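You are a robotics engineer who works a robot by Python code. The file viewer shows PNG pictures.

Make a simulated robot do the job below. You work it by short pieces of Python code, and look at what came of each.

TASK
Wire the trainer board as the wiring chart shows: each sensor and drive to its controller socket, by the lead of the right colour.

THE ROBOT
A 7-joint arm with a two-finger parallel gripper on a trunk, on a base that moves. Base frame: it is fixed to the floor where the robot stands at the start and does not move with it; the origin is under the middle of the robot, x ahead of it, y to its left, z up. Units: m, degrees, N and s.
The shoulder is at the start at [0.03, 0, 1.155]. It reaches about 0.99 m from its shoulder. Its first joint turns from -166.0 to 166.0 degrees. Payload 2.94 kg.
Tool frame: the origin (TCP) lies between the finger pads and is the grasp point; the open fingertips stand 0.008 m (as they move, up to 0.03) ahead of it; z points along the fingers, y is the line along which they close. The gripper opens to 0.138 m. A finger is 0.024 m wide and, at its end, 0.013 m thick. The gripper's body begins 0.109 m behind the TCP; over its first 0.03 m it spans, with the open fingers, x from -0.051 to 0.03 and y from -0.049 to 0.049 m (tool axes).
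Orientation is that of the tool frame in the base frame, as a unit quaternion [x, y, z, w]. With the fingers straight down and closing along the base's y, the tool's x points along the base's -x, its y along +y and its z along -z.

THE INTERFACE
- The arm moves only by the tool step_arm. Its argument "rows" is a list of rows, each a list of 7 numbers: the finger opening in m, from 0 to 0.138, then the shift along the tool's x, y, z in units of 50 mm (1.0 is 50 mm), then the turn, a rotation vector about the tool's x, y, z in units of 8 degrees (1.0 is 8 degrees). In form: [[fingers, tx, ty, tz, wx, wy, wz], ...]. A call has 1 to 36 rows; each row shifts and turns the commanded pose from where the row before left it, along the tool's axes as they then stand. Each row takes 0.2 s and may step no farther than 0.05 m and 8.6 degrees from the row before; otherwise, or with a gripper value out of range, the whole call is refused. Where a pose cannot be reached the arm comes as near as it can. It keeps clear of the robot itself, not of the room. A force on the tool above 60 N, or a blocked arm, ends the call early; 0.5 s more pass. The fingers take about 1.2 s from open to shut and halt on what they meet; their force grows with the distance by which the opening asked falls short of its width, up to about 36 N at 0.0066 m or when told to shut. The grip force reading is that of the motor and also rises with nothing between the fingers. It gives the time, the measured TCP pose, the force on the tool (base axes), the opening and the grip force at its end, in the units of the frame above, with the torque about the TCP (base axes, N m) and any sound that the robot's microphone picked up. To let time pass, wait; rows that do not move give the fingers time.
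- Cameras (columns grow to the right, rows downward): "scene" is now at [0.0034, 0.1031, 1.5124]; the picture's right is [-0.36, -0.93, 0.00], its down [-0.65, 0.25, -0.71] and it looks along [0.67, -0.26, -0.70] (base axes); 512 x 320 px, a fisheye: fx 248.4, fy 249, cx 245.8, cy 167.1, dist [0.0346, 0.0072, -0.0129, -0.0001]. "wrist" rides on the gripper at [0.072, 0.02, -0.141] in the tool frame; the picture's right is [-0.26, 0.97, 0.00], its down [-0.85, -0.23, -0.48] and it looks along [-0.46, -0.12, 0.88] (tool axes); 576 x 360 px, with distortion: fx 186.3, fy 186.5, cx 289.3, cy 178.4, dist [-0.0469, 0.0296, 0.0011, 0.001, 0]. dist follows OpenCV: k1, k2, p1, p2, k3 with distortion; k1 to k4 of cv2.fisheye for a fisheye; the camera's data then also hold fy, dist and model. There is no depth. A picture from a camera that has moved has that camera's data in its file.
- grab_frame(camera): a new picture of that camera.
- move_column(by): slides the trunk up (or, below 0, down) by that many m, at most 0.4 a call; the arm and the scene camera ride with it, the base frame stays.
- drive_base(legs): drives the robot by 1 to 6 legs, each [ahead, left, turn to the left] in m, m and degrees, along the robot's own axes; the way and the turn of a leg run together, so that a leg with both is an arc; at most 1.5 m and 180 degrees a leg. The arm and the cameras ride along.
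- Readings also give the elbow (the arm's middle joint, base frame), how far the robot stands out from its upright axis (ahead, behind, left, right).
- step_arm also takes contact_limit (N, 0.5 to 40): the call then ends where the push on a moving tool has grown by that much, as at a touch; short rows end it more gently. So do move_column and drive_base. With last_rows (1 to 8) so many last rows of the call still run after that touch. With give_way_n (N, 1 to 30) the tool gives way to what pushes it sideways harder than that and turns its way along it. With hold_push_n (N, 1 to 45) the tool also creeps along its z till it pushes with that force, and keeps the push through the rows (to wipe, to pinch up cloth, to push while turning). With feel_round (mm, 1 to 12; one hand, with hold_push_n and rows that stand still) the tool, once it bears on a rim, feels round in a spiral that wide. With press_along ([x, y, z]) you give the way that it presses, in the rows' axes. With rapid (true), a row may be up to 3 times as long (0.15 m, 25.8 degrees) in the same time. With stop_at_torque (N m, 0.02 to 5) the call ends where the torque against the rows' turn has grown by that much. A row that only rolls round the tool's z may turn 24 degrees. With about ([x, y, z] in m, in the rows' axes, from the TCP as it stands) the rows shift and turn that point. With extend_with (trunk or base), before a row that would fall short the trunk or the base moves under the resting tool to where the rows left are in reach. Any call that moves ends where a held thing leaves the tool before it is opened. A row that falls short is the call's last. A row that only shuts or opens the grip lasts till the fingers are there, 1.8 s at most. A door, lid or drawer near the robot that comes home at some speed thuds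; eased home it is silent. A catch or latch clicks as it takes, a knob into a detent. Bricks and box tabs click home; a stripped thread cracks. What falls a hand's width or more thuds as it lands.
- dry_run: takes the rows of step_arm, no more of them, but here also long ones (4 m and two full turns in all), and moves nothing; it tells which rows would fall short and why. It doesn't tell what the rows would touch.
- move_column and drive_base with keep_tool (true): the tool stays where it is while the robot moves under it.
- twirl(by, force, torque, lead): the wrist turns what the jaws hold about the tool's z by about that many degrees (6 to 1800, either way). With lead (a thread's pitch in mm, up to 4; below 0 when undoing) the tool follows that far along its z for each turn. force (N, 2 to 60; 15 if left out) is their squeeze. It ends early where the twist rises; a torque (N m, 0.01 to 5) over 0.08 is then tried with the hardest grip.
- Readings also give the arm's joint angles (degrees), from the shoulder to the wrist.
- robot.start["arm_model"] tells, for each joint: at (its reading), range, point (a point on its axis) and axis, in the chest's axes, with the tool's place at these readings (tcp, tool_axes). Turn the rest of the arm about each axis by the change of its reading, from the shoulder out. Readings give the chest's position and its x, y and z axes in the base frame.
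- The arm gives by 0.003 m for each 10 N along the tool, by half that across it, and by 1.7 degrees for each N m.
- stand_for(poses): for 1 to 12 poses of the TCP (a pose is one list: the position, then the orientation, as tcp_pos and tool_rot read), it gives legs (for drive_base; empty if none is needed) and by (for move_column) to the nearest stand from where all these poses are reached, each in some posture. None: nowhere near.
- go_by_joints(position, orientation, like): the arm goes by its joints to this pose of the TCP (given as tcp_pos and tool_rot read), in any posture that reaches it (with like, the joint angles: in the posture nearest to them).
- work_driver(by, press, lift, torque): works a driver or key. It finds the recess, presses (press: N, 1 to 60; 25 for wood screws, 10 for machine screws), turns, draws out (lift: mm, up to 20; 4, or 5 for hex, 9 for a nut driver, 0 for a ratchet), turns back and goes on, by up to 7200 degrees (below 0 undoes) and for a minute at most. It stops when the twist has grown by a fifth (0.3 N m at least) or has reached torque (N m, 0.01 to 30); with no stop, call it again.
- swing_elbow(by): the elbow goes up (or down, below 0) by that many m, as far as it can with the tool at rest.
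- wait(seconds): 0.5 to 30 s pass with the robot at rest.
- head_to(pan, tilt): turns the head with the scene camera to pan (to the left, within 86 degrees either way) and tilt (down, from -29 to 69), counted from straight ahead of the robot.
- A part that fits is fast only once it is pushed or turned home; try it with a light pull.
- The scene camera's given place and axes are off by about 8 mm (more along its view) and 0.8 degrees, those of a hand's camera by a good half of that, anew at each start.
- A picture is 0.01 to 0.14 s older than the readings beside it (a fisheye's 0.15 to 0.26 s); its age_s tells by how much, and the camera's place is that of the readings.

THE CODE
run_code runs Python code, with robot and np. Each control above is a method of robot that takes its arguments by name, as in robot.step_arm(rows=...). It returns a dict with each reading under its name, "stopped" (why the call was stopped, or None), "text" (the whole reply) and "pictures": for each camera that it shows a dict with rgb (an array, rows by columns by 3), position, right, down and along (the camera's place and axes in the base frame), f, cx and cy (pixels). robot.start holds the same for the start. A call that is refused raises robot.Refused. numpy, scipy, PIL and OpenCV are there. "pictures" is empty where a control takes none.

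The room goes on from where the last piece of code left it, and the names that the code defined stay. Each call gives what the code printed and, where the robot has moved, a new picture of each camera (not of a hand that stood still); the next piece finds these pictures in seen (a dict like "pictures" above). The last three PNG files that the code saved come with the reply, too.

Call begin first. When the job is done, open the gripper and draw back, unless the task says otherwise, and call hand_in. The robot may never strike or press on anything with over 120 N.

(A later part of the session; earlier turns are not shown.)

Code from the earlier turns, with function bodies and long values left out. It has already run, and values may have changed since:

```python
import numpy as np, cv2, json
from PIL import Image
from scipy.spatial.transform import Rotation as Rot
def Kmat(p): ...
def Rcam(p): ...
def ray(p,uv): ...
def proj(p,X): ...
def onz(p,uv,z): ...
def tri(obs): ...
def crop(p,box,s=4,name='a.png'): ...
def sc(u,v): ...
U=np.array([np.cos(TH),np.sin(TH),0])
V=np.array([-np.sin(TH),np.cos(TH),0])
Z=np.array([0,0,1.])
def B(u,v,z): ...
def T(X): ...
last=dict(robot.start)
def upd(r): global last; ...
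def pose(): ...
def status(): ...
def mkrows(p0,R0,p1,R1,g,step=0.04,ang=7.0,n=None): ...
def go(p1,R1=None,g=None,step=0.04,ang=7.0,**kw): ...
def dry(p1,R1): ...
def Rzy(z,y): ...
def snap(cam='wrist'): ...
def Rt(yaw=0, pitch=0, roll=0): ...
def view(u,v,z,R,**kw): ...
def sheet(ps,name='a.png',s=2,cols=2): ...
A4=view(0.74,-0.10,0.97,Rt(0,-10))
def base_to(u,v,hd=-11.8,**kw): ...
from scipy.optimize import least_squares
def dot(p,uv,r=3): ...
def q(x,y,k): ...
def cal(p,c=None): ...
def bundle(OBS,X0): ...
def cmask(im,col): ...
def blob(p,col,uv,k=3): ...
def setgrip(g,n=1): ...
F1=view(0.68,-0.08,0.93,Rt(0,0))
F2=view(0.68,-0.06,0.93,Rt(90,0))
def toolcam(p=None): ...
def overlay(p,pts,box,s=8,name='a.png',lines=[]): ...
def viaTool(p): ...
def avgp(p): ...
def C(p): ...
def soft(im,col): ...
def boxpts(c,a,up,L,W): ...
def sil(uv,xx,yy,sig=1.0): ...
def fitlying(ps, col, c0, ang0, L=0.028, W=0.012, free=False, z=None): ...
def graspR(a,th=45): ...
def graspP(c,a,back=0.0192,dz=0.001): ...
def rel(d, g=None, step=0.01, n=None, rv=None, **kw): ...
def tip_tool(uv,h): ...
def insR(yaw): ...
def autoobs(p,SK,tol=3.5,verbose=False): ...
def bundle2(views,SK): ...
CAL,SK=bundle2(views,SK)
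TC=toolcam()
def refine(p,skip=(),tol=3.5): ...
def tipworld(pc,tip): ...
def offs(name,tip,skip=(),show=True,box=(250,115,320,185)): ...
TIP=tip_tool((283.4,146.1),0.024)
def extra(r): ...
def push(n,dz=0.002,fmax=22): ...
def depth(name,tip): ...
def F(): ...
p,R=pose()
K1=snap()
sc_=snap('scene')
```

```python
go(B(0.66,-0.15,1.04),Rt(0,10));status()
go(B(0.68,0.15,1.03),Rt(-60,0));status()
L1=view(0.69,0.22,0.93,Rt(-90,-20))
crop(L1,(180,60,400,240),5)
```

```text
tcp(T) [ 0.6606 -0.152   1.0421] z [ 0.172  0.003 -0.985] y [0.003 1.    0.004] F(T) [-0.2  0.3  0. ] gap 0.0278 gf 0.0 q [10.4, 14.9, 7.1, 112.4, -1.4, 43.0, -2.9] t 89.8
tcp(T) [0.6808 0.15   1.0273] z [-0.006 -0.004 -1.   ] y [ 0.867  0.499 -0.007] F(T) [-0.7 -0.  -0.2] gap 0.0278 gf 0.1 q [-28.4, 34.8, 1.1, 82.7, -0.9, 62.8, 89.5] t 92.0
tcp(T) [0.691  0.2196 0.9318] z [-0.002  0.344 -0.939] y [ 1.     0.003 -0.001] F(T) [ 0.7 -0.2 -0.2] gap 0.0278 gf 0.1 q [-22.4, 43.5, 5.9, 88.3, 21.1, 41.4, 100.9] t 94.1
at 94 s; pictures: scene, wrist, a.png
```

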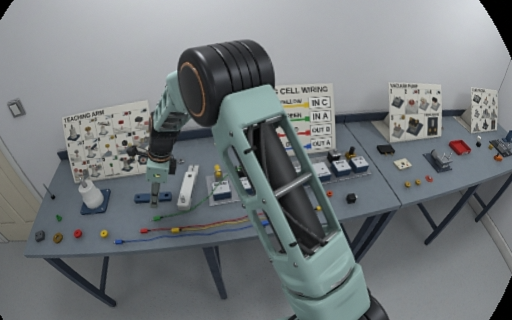

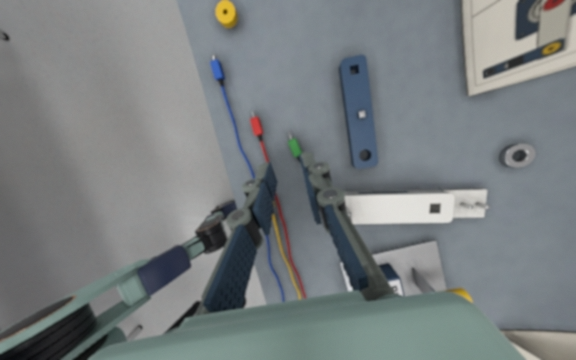

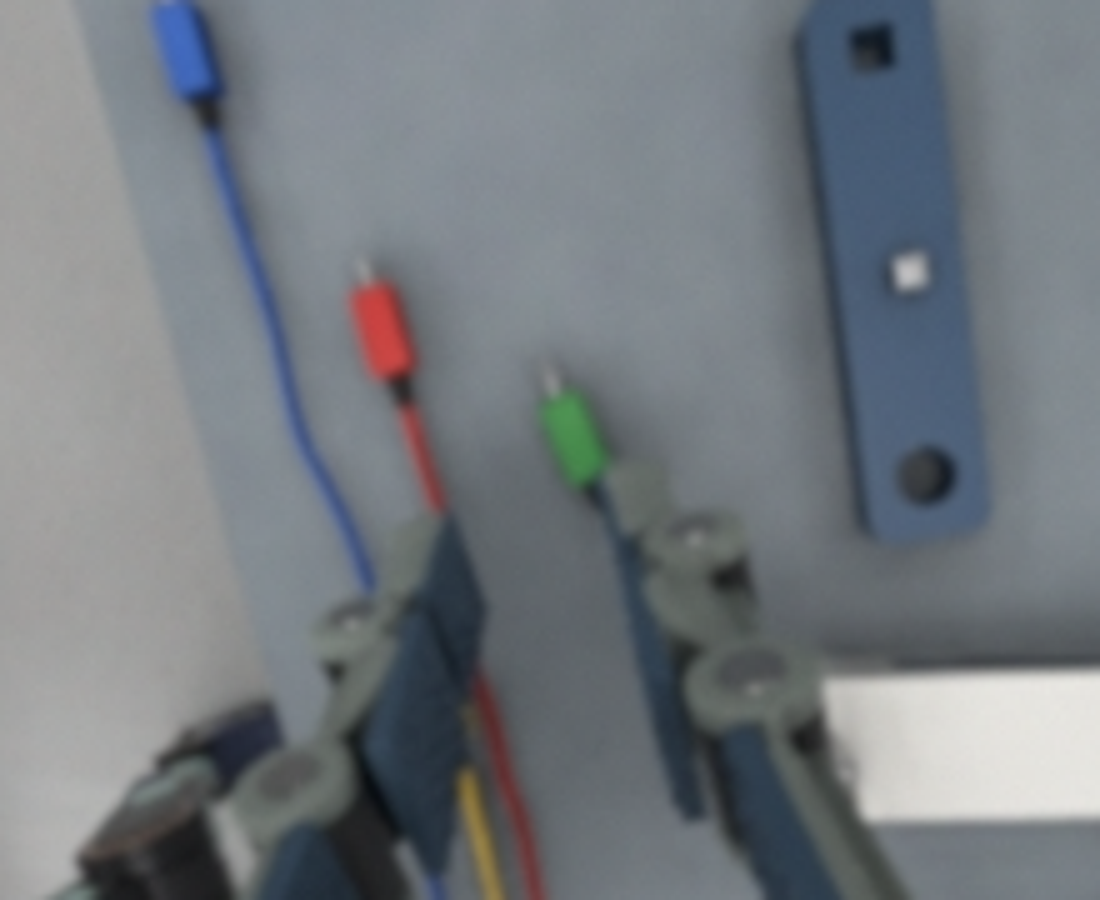

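```python
c0=onz(C(L1),blob(L1,'g',(294,147),5),0.809)
gc,ga,an=fitlying([L1],'g',c0,100,L=0.024,W=0.0125,z=0.808)
fitlying([L1],'r',onz(C(L1),blob(L1,'r',(256,125),5),0.809),90,L=0.024,W=0.0125,z=0.808)
fitlying([L1],'b',onz(C(L1),blob(L1,'b',(217,70),5),0.809),90,L=0.024,W=0.0125,z=0.808)
Image.fromarray(np.hstack([overlay(F1,[],(400,110,520,230),6,None),overlay(A4,[],(400,80,520,200),6,None)])).save('a.png')
Image.fromarray(np.hstack([overlay(F2,[],(170,200,310,300),6,None),overlay(K1,[],(320,70,460,170),6,None)])).save('b.png')
```

```text
plug g [0.6975 0.2502 0.808 ] ang 99.0 L,W 0.024 0.0125 rms 0.066
plug r [0.6496 0.2951 0.808 ] ang 91.5 L,W 0.024 0.0125 rms 0.065
plug b [0.6141 0.389  0.808 ] ang 93.2 L,W 0.024 0.0125 rms 0.099
at 94 s; pictures: a.png, b.png
```

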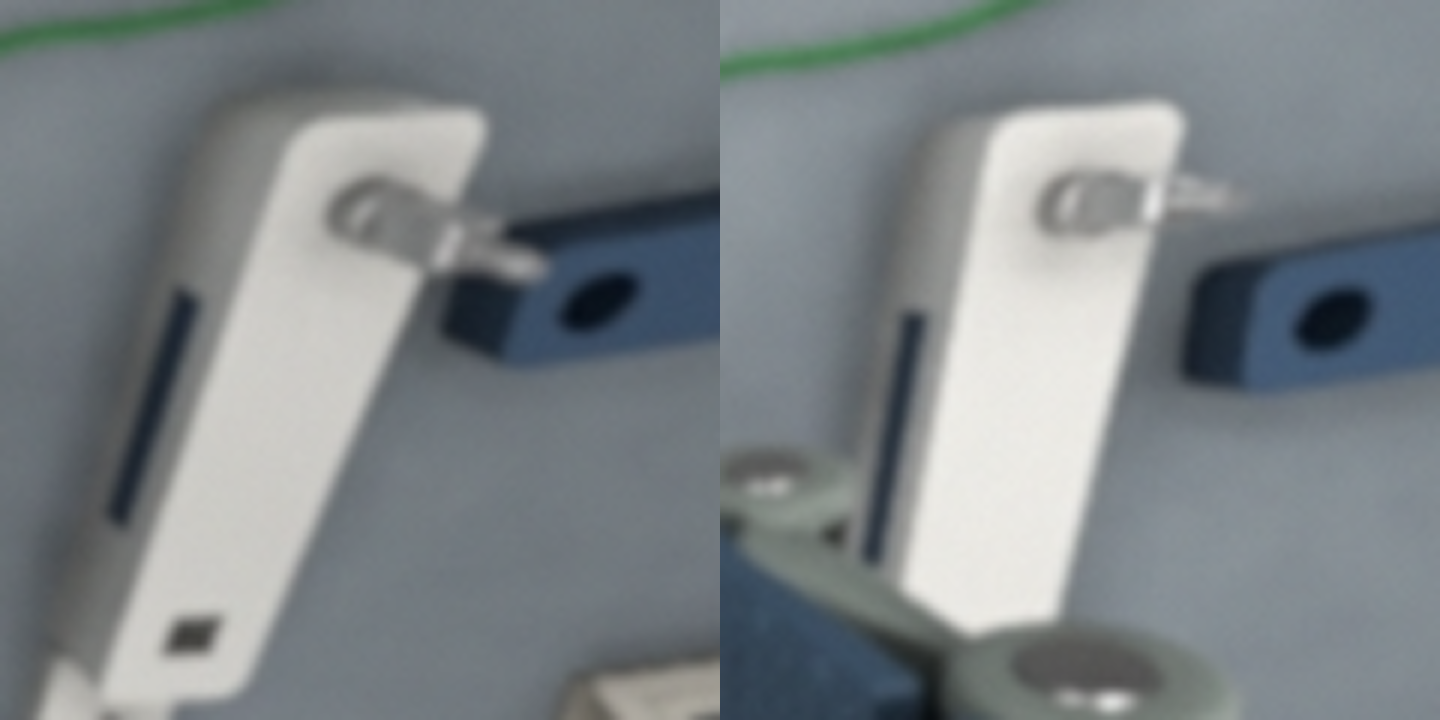

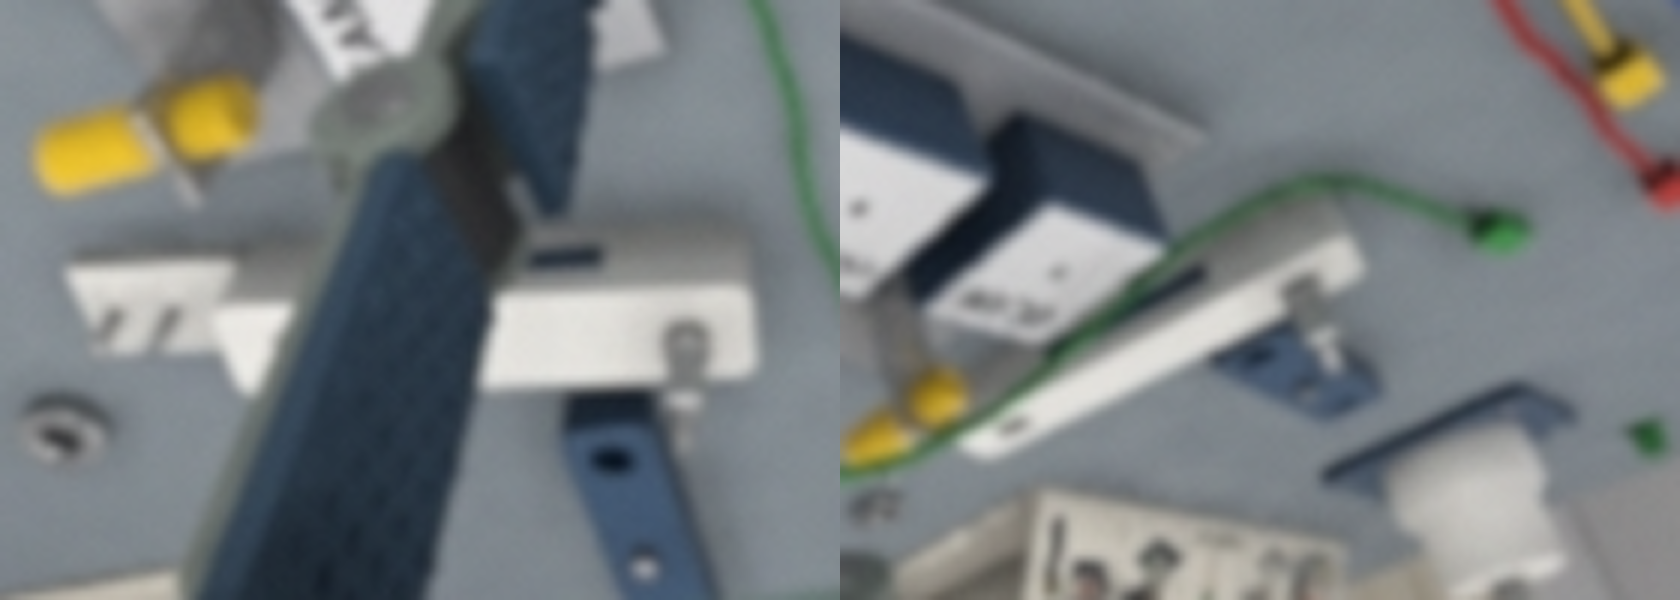

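```python
X,e=tri([(C(F1),(400+545/6,110+268/6)),(C(A4),(400+(1250-720)/6,80+203/6)),(C(F2),(170+686/6,200+445/6)),(C(K1),(320+(1340-840)/6,70+372/6))]);print(T(X).round(4),e)
X,e=tri([(C(F1),(400+365/6,110+210/6)),(C(A4),(400+(1072-720)/6,80+205/6)),(C(F2),(170+686/6,200+340/6)),(C(K1),(320+(1300-840)/6,70+292/6))]);print(T(X).round(4),e)
for th in (45,55,60):
    R=graspR(ga,th); 
    p=gc-ga*0.0192; p[2]=0.8315
    print(th,[T(p+R@np.array(c)).round(3).tolist() for c in [(-.051,.049,-.109),(-.051,-.049,-.109),(-.051,.049,-.139)]])
```

```text
[0.7437 0.1506 0.867 ] [[-0.3, -0.2], [-0.6, -1.8], [-0.8, 1.5], [-0.6, -0.2]]
[0.7429 0.1462 0.8318] [[-0.1, 0.5], [0.4, -1.1], [-0.6, 0.2], [0.0, -0.3]]
45 [[0.767, 0.127, 0.873], [0.67, 0.112, 0.873], [0.77, 0.106, 0.894]]
55 [[0.765, 0.136, 0.892], [0.668, 0.121, 0.892], [0.768, 0.119, 0.916]]
60 [[0.764, 0.141, 0.9], [0.668, 0.126, 0.9], [0.767, 0.127, 0.926]]
at 94 s; pictures: none, as the robot has not moved
```

```python
ZT=0.8015;ZC=0.808
def graspP(c,a,th,dz=0.0015,margin=0.004):
    t=np.radians(th)
    p=c-a*(0.007*np.sin(t)+0.025*np.cos(t)+0.005+margin-0.012); p[2]=ZT+0.007*np.cos(t)+0.025*np.sin(t)+0.005+dz; return p
def axes(th):
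    t=np.radians(th); return np.array([np.sin(t),0,np.cos(t)]),np.array([np.cos(t),0,-np.sin(t)])
def tip_tool(uv,h,th):
    ax,up=axes(th);d=ray(TC,uv);o=TC['position']; t=(-h-o@up)/(d@up); return o+d*t
def insR(yaw,th=45):
    t=np.radians(th);h=B(np.cos(np.radians(yaw)),np.sin(np.radians(yaw)),0)
    z=h*np.sin(t)-Z*np.cos(t);x=-h*np.cos(t)-Z*np.sin(t); return np.c_[x,np.cross(z,x),z]
def pregrasp(col,c,an,th,g=0.028,h=0.02,box=(220,105,360,225)):
    a=B(np.cos(np.radians(an)),np.sin(np.radians(an)),0)
    R=graspR(a,th); P=graspP(c,a,th)
    print(dry(P,R))
    go(P+Z*(h+0.03),R,g=g)
    go(P+Z*h,R,step=0.01,contact_limit=5); upd(robot.wait(seconds=0.5)); status()
    p=snap()
    c,a,an=fitlying([p],col,c,an,L=0.024,W=0.0125,z=ZC)
    pts=[proj(TC,[x,y,z]) for x in(.012,-.012) for y in(-g/2,g/2) for z in(0.03,)]+list(proj(C(p),boxpts(c,a,Z,0.024,0.0125)))
    overlay(p,pts,box,8)
    return c,a,an,p
th=50
gc,ga,an,p=pregrasp('g',gc,an,th)
```

```text
every row is in reach
tcp(T) [0.7011 0.2339 0.8517] z [-0.098  0.633 -0.768] y [0.988 0.156 0.003] F(T) [-0.9 -0.6  0.7] gap 0.0278 gf 0.0 q [-3.1, 61.2, 24.0, 83.8, 32.0, 37.5, 69.4] t 97.4
plug g [0.6974 0.2498 0.808 ] ang 99.0 L,W 0.024 0.0125 rms 0.04
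at 97 s; pictures: scene, wrist, a.png
```

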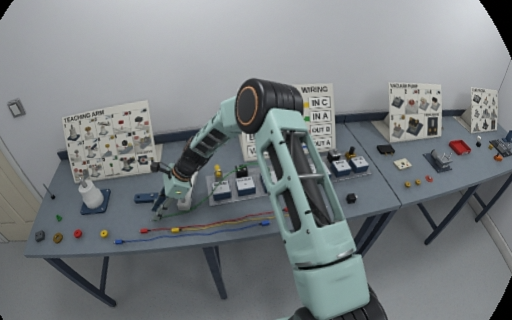

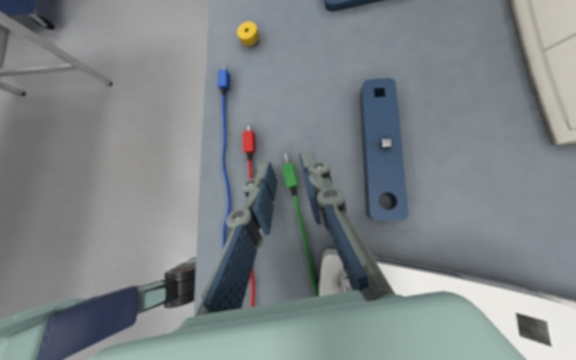

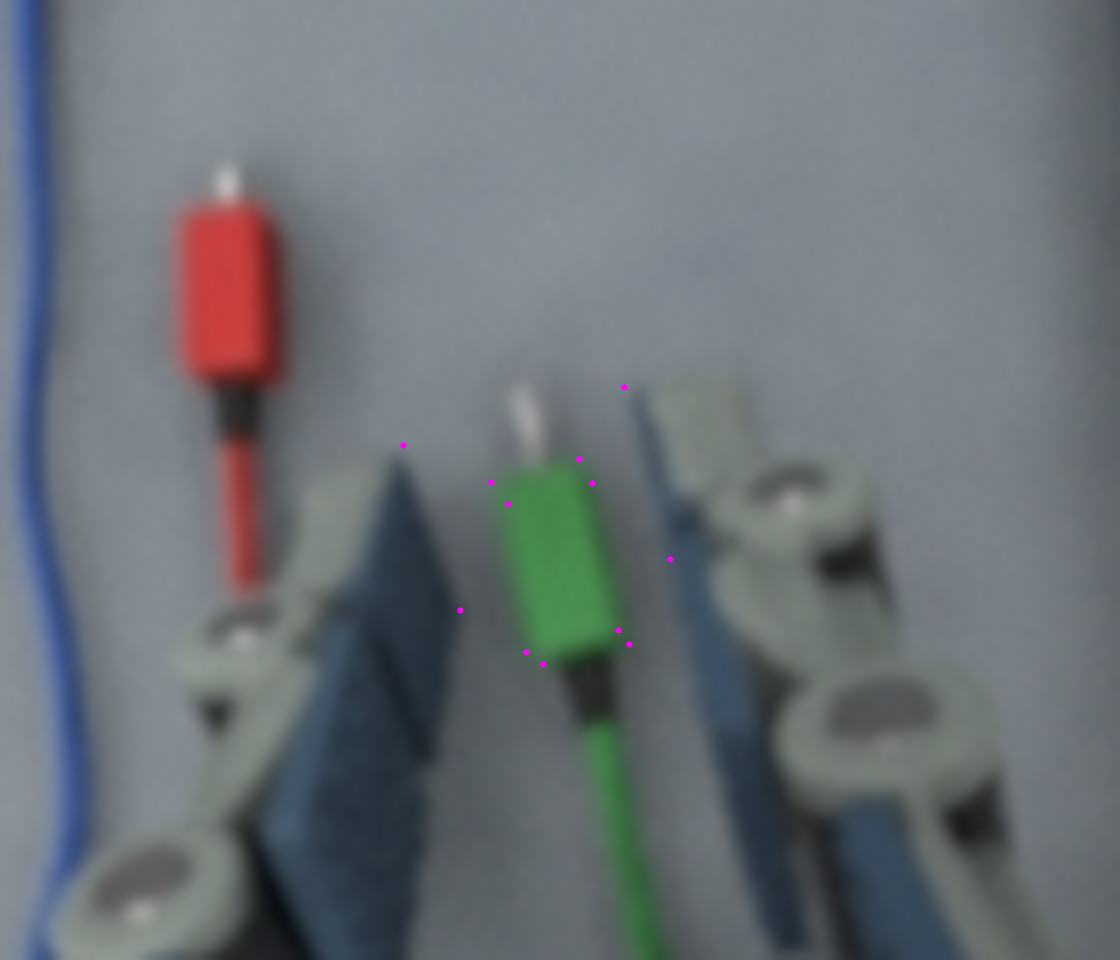

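```python
def grasp(c,a,th,p,lift=0.02):
    # p: last picture, used for a noise-averaged tool position
    pc=C(p); tcp=tipworld(pc,np.zeros(3))
    d=graspP(c,a,th)-tcp
    R=pose()[1]; Rw=graspR(a,th)
    rv=Rot.from_matrix(Rw@R.T).as_rotvec()
    rel(np.r_[d[:2],0],rv=Z*rv[2] if abs(rv[2])>0.015 else None)
    r=rel(Z*d[2],step=0.003,contact_limit=4)
    if r['stopped']: status(); rel(Z*0.0015)
    setgrip(0.017);setgrip(0.0);upd(robot.wait(seconds=0.5));status()
    p1=snap(); h=tipworld(C(p1),np.zeros(3))[2]-ZC
    rel(Z*lift);upd(robot.wait(seconds=0.5));status()
    p2=snap()
    box=(255,120,315,195)
    Image.fromarray(np.hstack([overlay(p1,[],box,12,None),overlay(p2,[],box,12,None)])).save('a.png')
    print('h',h); return h,p1,p2
def pix(x,y): return (255+((x%720)+.5)/12-.5,120+(y+.5)/12-.5)
h,p1,p2=grasp(gc,ga,th,p)
```

```text
tcp(T) [0.6997 0.2307 0.8316] z [-0.097  0.633 -0.768] y [0.988 0.157 0.005] F(T) [ 0.3  0.4 -0.5] gap 0.0133 gf 35.5 q [-2.7, 63.6, 24.1, 83.3, 32.0, 36.4, 67.7] t 101.6
tcp(T) [0.701  0.2305 0.8507] z [-0.097  0.633 -0.768] y [0.988 0.157 0.005] F(T) [-0.4  0.4  0.2] gap 0.0133 gf 35.3 q [-2.7, 61.1, 24.0, 84.3, 32.2, 37.4, 68.8] t 103.0
h 0.023356789587882676
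at 103 s; pictures: scene, wrist, a.png
```

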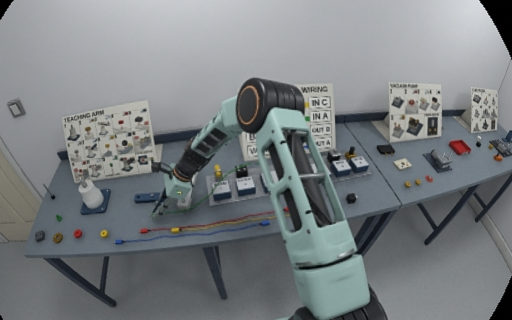

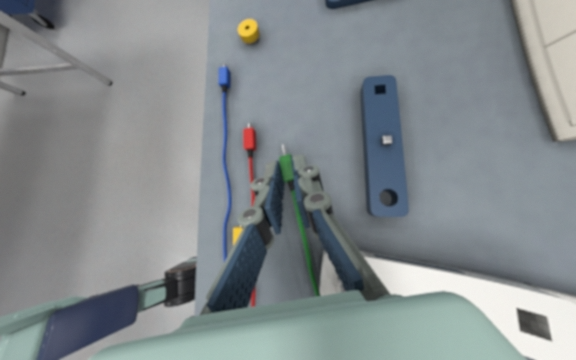

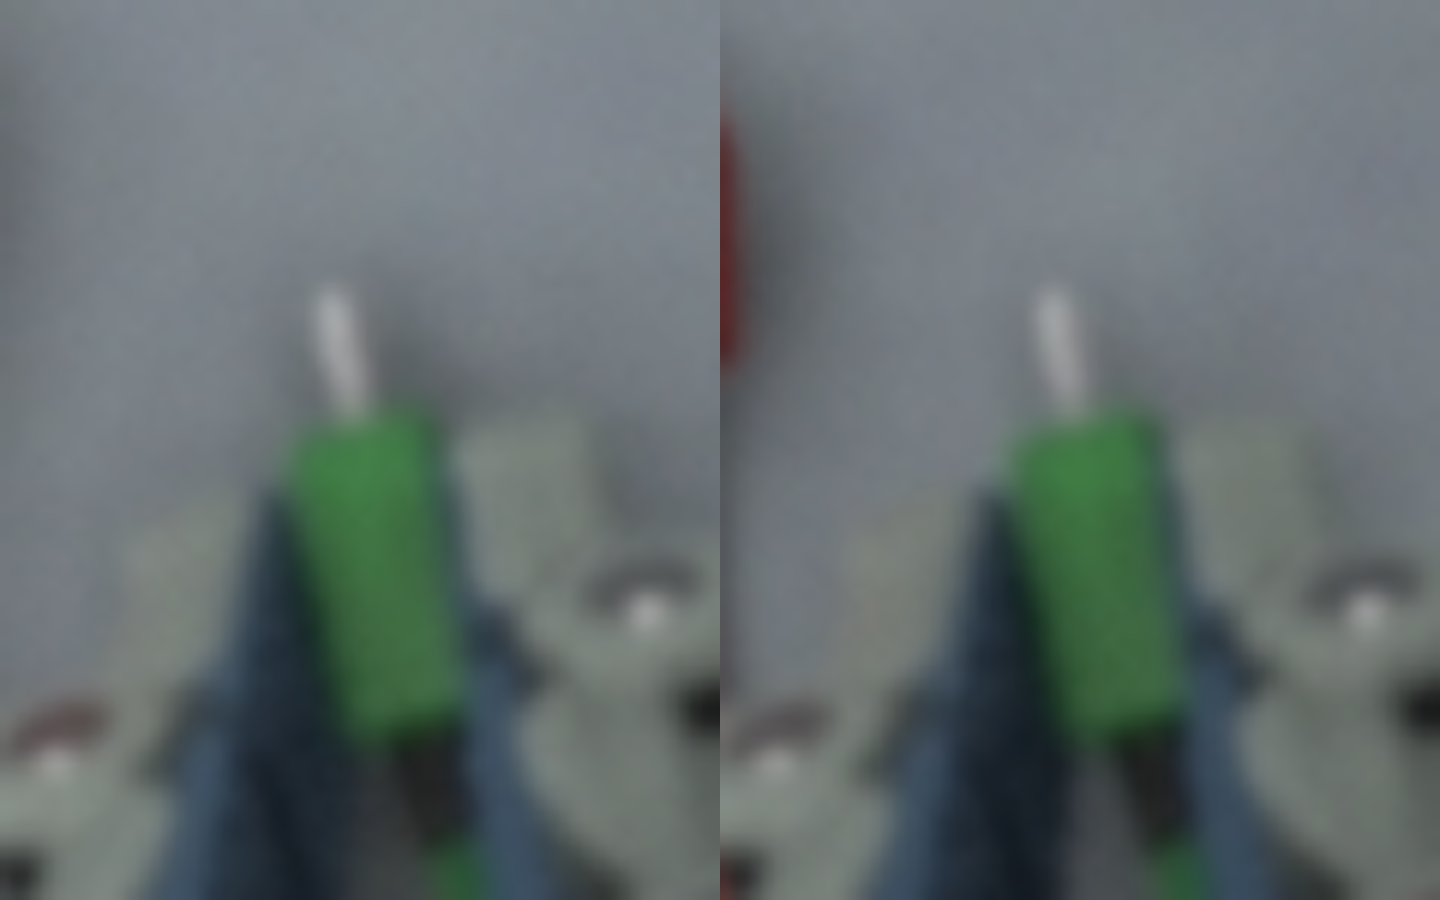

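```python
TIP=tip_tool(pix(329,283),h+0.0003,th);print(TIP)
p,R=pose()
go(B(0.68,0.18,0.90),R,step=0.02);status()
Ri=insR(-45,th)
print(dry(B(0.68,0.06,0.95),Ri))
go(B(0.68,0.06,0.95),Ri,ang=5);status()
sc_=snap('scene');crop(sc_,(120,110,380,250),5,'b.png')
```

```text
[0.02018266 0.00021697 0.047817  ]
tcp(T) [0.6795 0.1806 0.9013] z [-0.1    0.636 -0.765] y [ 0.988  0.154 -0.001] F(T) [-0.3 -0.5 -0.1] gap 0.0133 gf 35.7 q [5.0, 52.0, 26.6, 94.4, 31.7, 39.1, 67.3] t 104.3
every row is in reach
tcp(T) [0.68   0.0596 0.9493] z [ 0.543 -0.538 -0.644] y [0.705 0.709 0.003] F(T) [ 0.3 -0.   0.4] gap 0.0133 gf 36.3 q [-71.8, 47.0, -35.6, 108.1, -42.0, 38.9, 125.5] t 108.7
at 109 s; pictures: scene, wrist, b.png
```

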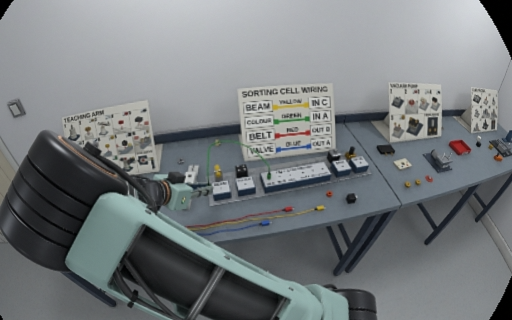

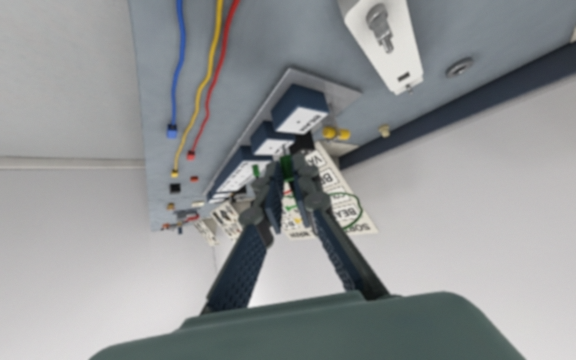

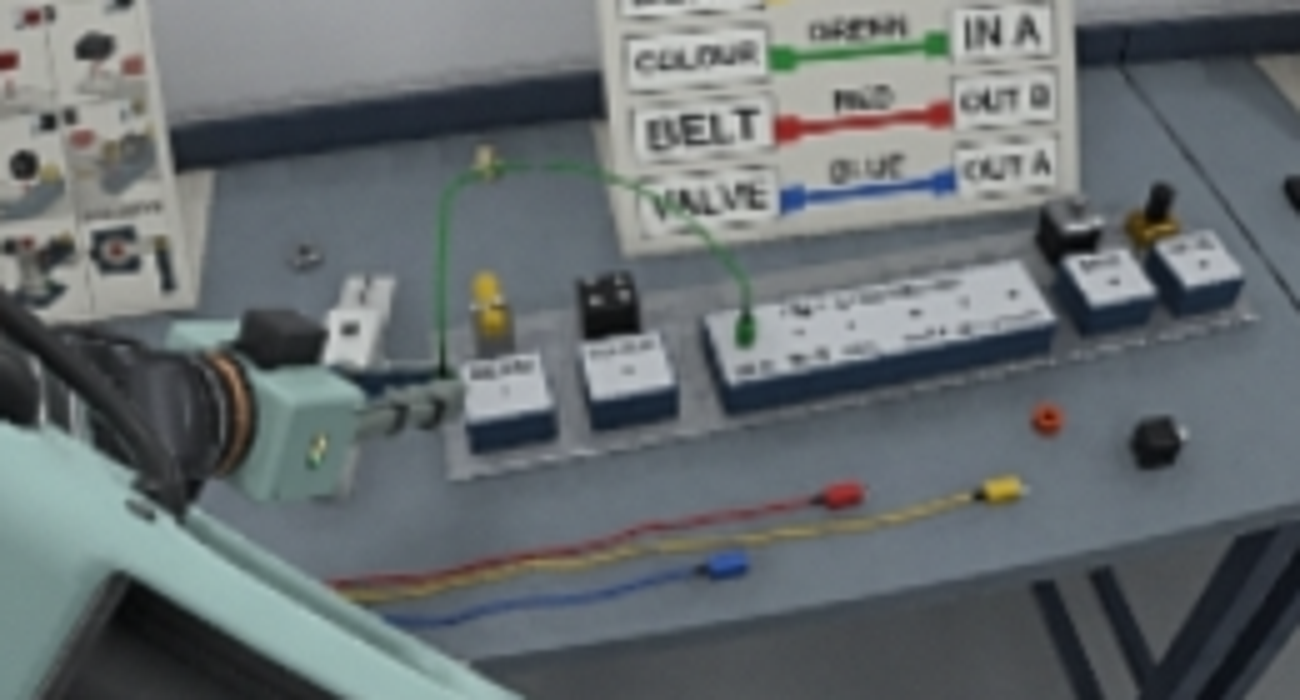

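```python
go(SK['COLOUR']+Z*0.04-Ri@TIP,Ri,step=0.02)
go(SK['COLOUR']+Z*0.012-Ri@TIP,Ri,step=0.01,contact_limit=5);upd(robot.wait(seconds=0.5));status()
d,p=offs('COLOUR',TIP);H2=p
autoobs(p,SK,verbose=True)
sc_=snap('scene');crop(sc_,(120,110,380,250),5,'b.png')
```

```text
tcp(T) [ 0.7493 -0.0673  0.9044] z [ 0.542 -0.541 -0.643] y [0.708 0.707 0.003] F(T) [-0.1  0.1  0.3] gap 0.0133 gf 35.6 q [-60.9, 56.6, -44.0, 110.3, -48.3, 18.4, 126.7] t 113.7
holes ['COLOUR'] res 0.02 corr [-0.5 -0.2 -0.1] [ 0.05 -0.1  -0.02]
hole - tip (bench, mm) [  1.8    0.74 -12.36]
BEAM [346.3  66.5] [347.4  67.5] [139.4  13.6 209.8]
COLOUR [280.6 131.9] [281.4 132.3] [ 55.7   3.8 177.9]
INA [253.6 163.1] [254.6 164.2] [159.9   8.  203.6]
INB [244.  172.5] [243.9 172.5] [ 19.1   2.2 217.9]
INC [236.3 179.9] [233.9 177.2] [ 32.6   4.5 233.6]
OUTA [228.6 187.4] [197.3 116.3] [6.6527e+03 3.3000e+00 3.6555e+03]
OUTB [223.6 192.3] [220.  209.1] [-5.2132e+03  3.7000e+00 -3.2092e+03]
OUTC [219.3 196.5] [216.2 198.8] [ 77.4  11.4 192.7]
BELT [209.8 203.9] [730.1 205.8] [1.84467656e+07 8.10000000e+00 1.87400000e+02]
VALVE [204.6 209.2] [ 31.  242.8] [9.95557e+04 8.40000e+00 5.91082e+04]
at 114 s; pictures: scene, wrist, a.png, b.png
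```

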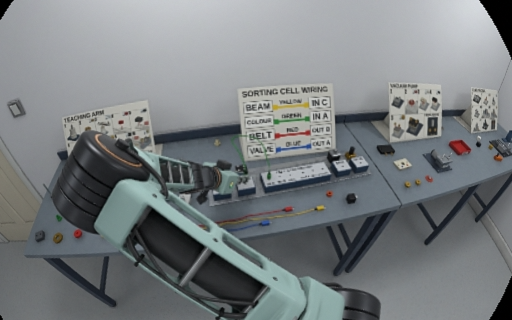

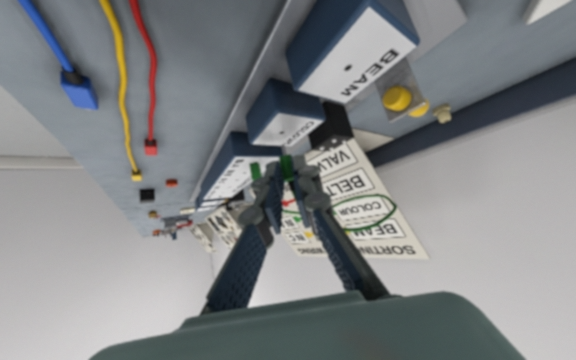

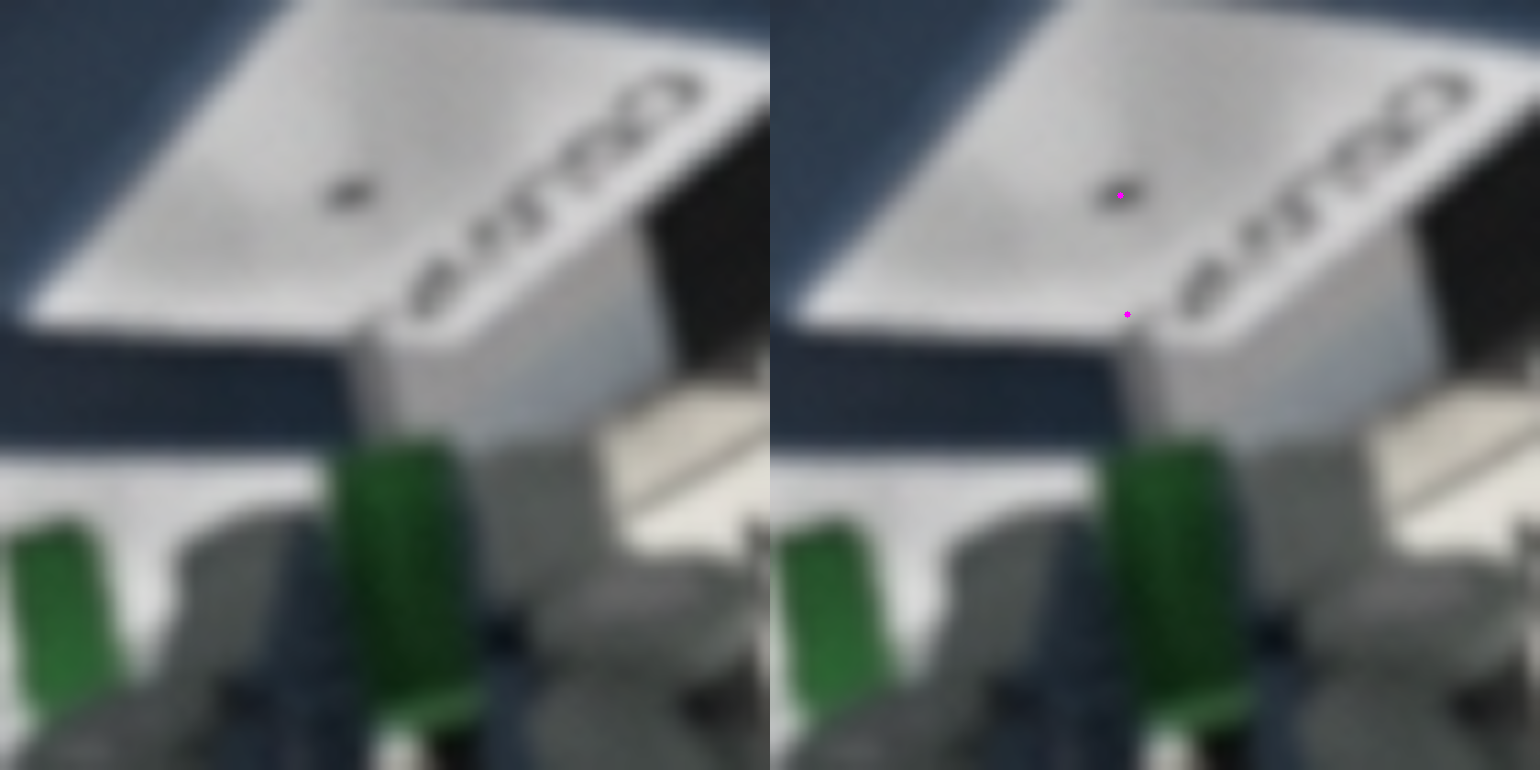

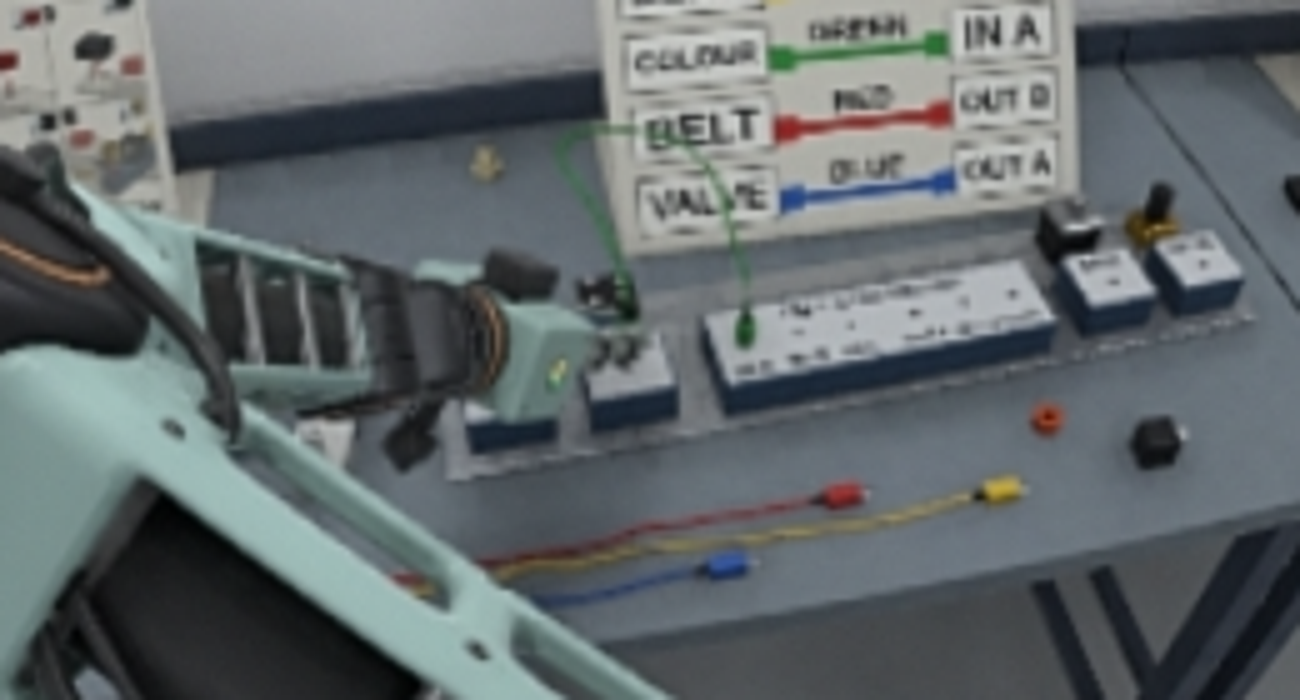

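```python
HR={n:(0.003 if n in('OUTA','OUTB','OUTC','BELT','VALVE') else 0.002) for n in SK}
def dot2(p,pc,n):
    X=SK[n]; uv=proj(pc,X)
    if not np.all(np.isfinite(uv)) or uv[0]<12 or uv[1]<12 or uv[0]>563 or uv[1]>347: return None
    J=np.c_[proj(pc,X+U*HR[n])-uv,proj(pc,X+V*HR[n])-uv]
    S=J@J.T/4+np.eye(2)*1.25; Si=np.linalg.inv(S)
    g=cv2.GaussianBlur(p['rgb'].astype(float).mean(2),(0,0),0.5)
    x,y=int(round(uv[0])),int(round(uv[1])); r=2
    w=g[y-r:y+r+1,x-r:x+r+1]; j,i=np.unravel_index(w.argmin(),w.shape); x+=i-r;y+=j-r
    yy,xx=np.mgrid[-9:10,-9:10]; m=(Si[0,0]*xx**2+2*Si[0,1]*xx*yy+Si[1,1]*yy**2)<9.5
    w=g[y-9:y+10,x-9:x+10][m];xx=xx[m];yy=yy[m]
    def f(a):
        dx=xx-a[2];dy=yy-a[3]
        return (a[0]+a[5]*xx+a[6]*yy)*(1-a[1]*np.exp(-(Si[0,0]*dx**2+2*Si[0,1]*dx*dy+Si[1,1]*dy**2)/2/a[4]**2))-w
    s=least_squares(f,[w.max(),0.4,0,0,1,0,0],bounds=([0,0,-2,-2,.6,-20,-20],[400,1.5,2,2,1.5,20,20]))
    return uv,np.array([x+s.x[2],y+s.x[3]]),s.x[0]*s.x[1],np.sqrt(np.mean(s.fun**2)),s.x[0]
USED={'INA'}
def autoobs(p,SK,tol=3.5,verbose=False):
    o=[];pc=C(p)
    for n,X in SK.items():
        if (X-pc['position'])@pc['along']<0.03 or n in USED: continue
        d=dot2(p,pc,n)
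        if d is None: continue
        ok=d[2]>18 and d[3]<0.07*d[2]+0.5 and d[4]>120 and np.linalg.norm(d[0]-d[1])<tol
        if verbose: print(n,d[0].round(1),d[1].round(1),np.round(d[2:],1),ok)
        if ok: o.append((n,p,d[1]))
    return o
autoobs(H2,SK,verbose=True)
d,p=offs('COLOUR',TIP,show=False)
rel(d+Z*0.006,step=0.004);upd(robot.wait(seconds=0.5));status()
d,p=offs('COLOUR',TIP)
```

```text
BEAM [346.3  66.5] [347.6  67.4] [153.9   6.2 214.5] True
COLOUR [280.6 131.9] [281.4 132.3] [ 62.8   3.1 178.8] True
INB [244.  172.5] [244.1 172.5] [ 23.6   0.7 220.1] True
INC [236.3 179.9] [236.5 179.5] [ 18.9   0.9 224.7] True
OUTA [228.6 187.4] [229.2 186.6] [  9.9   1.3 226.2] False
OUTB [223.6 192.3] [222.5 192.1] [  3.8   1.5 227.5] False
OUTC [219.3 196.5] [217.4 199.2] [101.6  14.6 203.7] False
BELT [209.8 203.9] [210.1 205.6] [ 59.1   8.2 201.9] False
VALVE [204.6 209.2] [205. 212.] [ 34.    5.8 183.2] False
holes ['BEAM', 'COLOUR', 'INB'] res 0.16 corr [-0.9 -0.4 -0.1] [ 0.    0.1  -0.21]
hole - tip (bench, mm) [  1.65   0.64 -12.4 ]
tcp(T) [ 0.7487 -0.0663  0.8995] z [ 0.542 -0.541 -0.643] y [0.708 0.707 0.003] F(T) [-0.9 -1.1 -0.8] gap 0.0133 gf 35.7 q [-60.7, 57.6, -43.8, 109.8, -48.1, 18.2, 127.0] t 114.9
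holes ['BEAM', 'COLOUR'] res 0.06 corr [-0.2 -0.4  0.5] [ 0.06  0.04 -0.03]
hole - tip (bench, mm) [ 0.26 -0.09 -6.79]
at 115 s; pictures: scene, wrist, a.png
```

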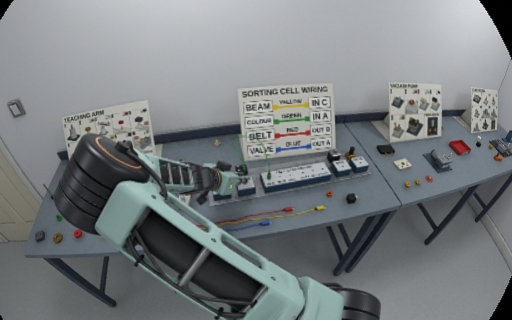

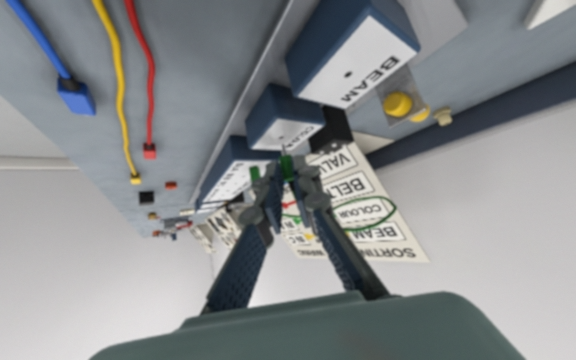

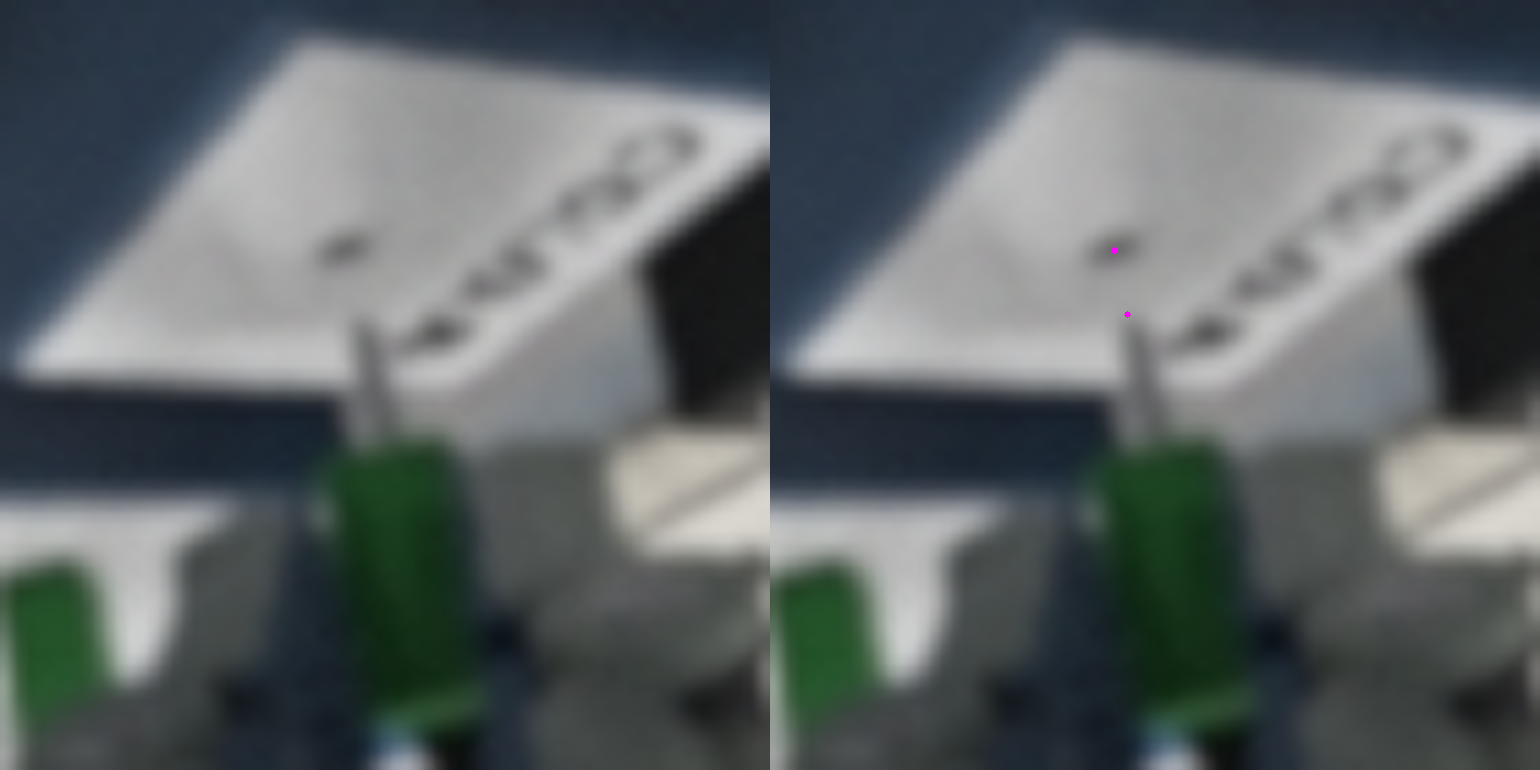

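```python
def enter(name,tip,d):
    rel(d+Z*0.002,step=0.003)
    r=rel(-Z*0.0075,step=0.001,contact_limit=5)
    print(F().round(1),extra(r))
    return offs(name,tip,skip=(name,))
d,p=enter('COLOUR',TIP,d)
```

```text
[-0.5  2.4  2.4] []
holes ['BEAM', 'OUTB'] res 0.06 corr [-0.3 -0.6 -0.7] [-0.09 -0.1  -0.15]
hole - tip (bench, mm) [ 1.1  -0.28  4.22]
at 118 s; pictures: scene, wrist, a.png
```

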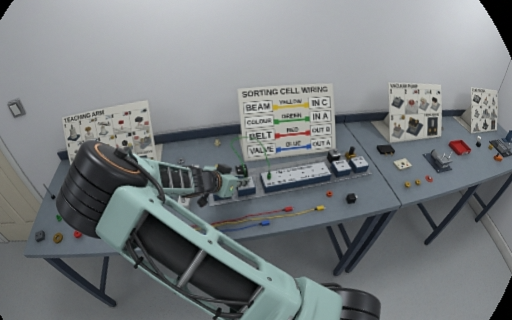

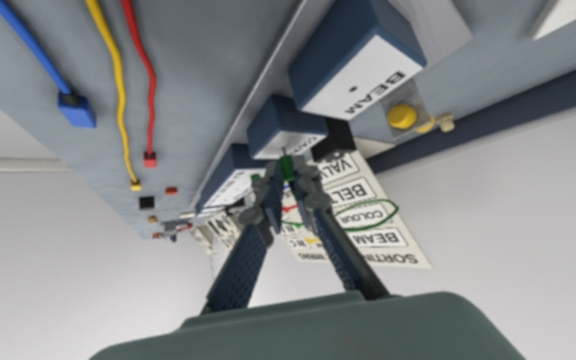

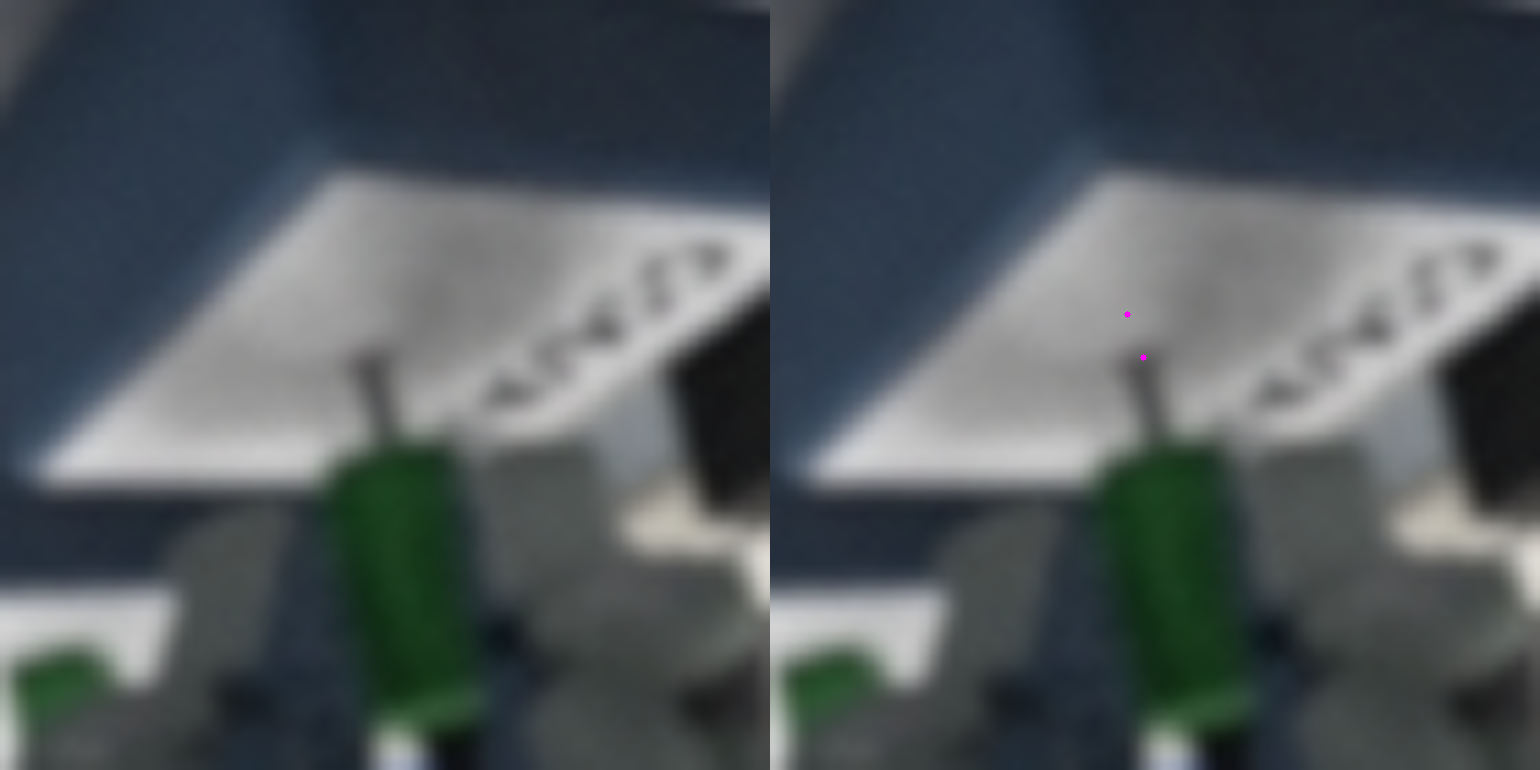

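```python
def home(name,tip,n=10,fmax=20):
    snapd=False
    for i in range(n):
        f=T(last['force']); side=B(f[0],f[1],0)*0.00008 if np.hypot(f[0],f[1])>2 else 0
        r=rel(-Z*0.002+side,step=0.001,contact_limit=15)
        f=T(r['force']); ex=extra(r); print(round(r['tcp_pos'][2],4),f.round(1),ex)
        if any('heard' in e for e in ex): snapd=True
        if f[2]>fmax or r['stopped'] or (snapd and f[2]>12): break
    print('snap',snapd,'depth',depth(name,tip)); return snapd
def tug(name,tip):
    for i in range(8):
        f=F()
        if f[2]<-1.5: break
        r=rel(Z*min(0.003,max(0.0007,(f[2]+2.5)*0.0003)))
        if extra(r): print(extra(r))
    print('pull',F().round(1),depth(name,tip))
    rel(-Z*0.0007)
if home('COLOUR',TIP): tug('COLOUR',TIP)
d,p=offs('COLOUR',TIP,skip=('COLOUR',))
```

```text
0.8857 [0.1 1.6 3.7] []
0.8858 [-1.2  1.8  3.2] []
0.8822 [-3.3  2.2  5.9] []
0.8828 [-0.1  1.6  7.7] []
0.8812 [-2.2  2.1  9.9] []
0.882 [-0.9  1.5 12.4] []
0.8784 [-1.8  1.8  9.4] ['heard: snap']
0.876 [-1.   0.4 14.3] []
holes ['BEAM'] res 0.01 corr [ 0.2 -0.3 -0.2] [ 0.05  0.03 -0.01]
snap True depth [ 0.33 -0.19 15.07]
holes ['BEAM'] res 0.01 corr [ 0.2 -0.4 -0.2] [ 0.06  0.04 -0.01]
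pull [-1.2 -2.7 -2.1] [ 0.03 -0.07 15.22]
holes ['BEAM'] res 0.01 corr [ 0.2 -0.4 -0.2] [ 0.06  0.04 -0.01]
hole - tip (bench, mm) [-0.   -0.09 15.26]
at 131 s; pictures: scene, wrist, a.png
```

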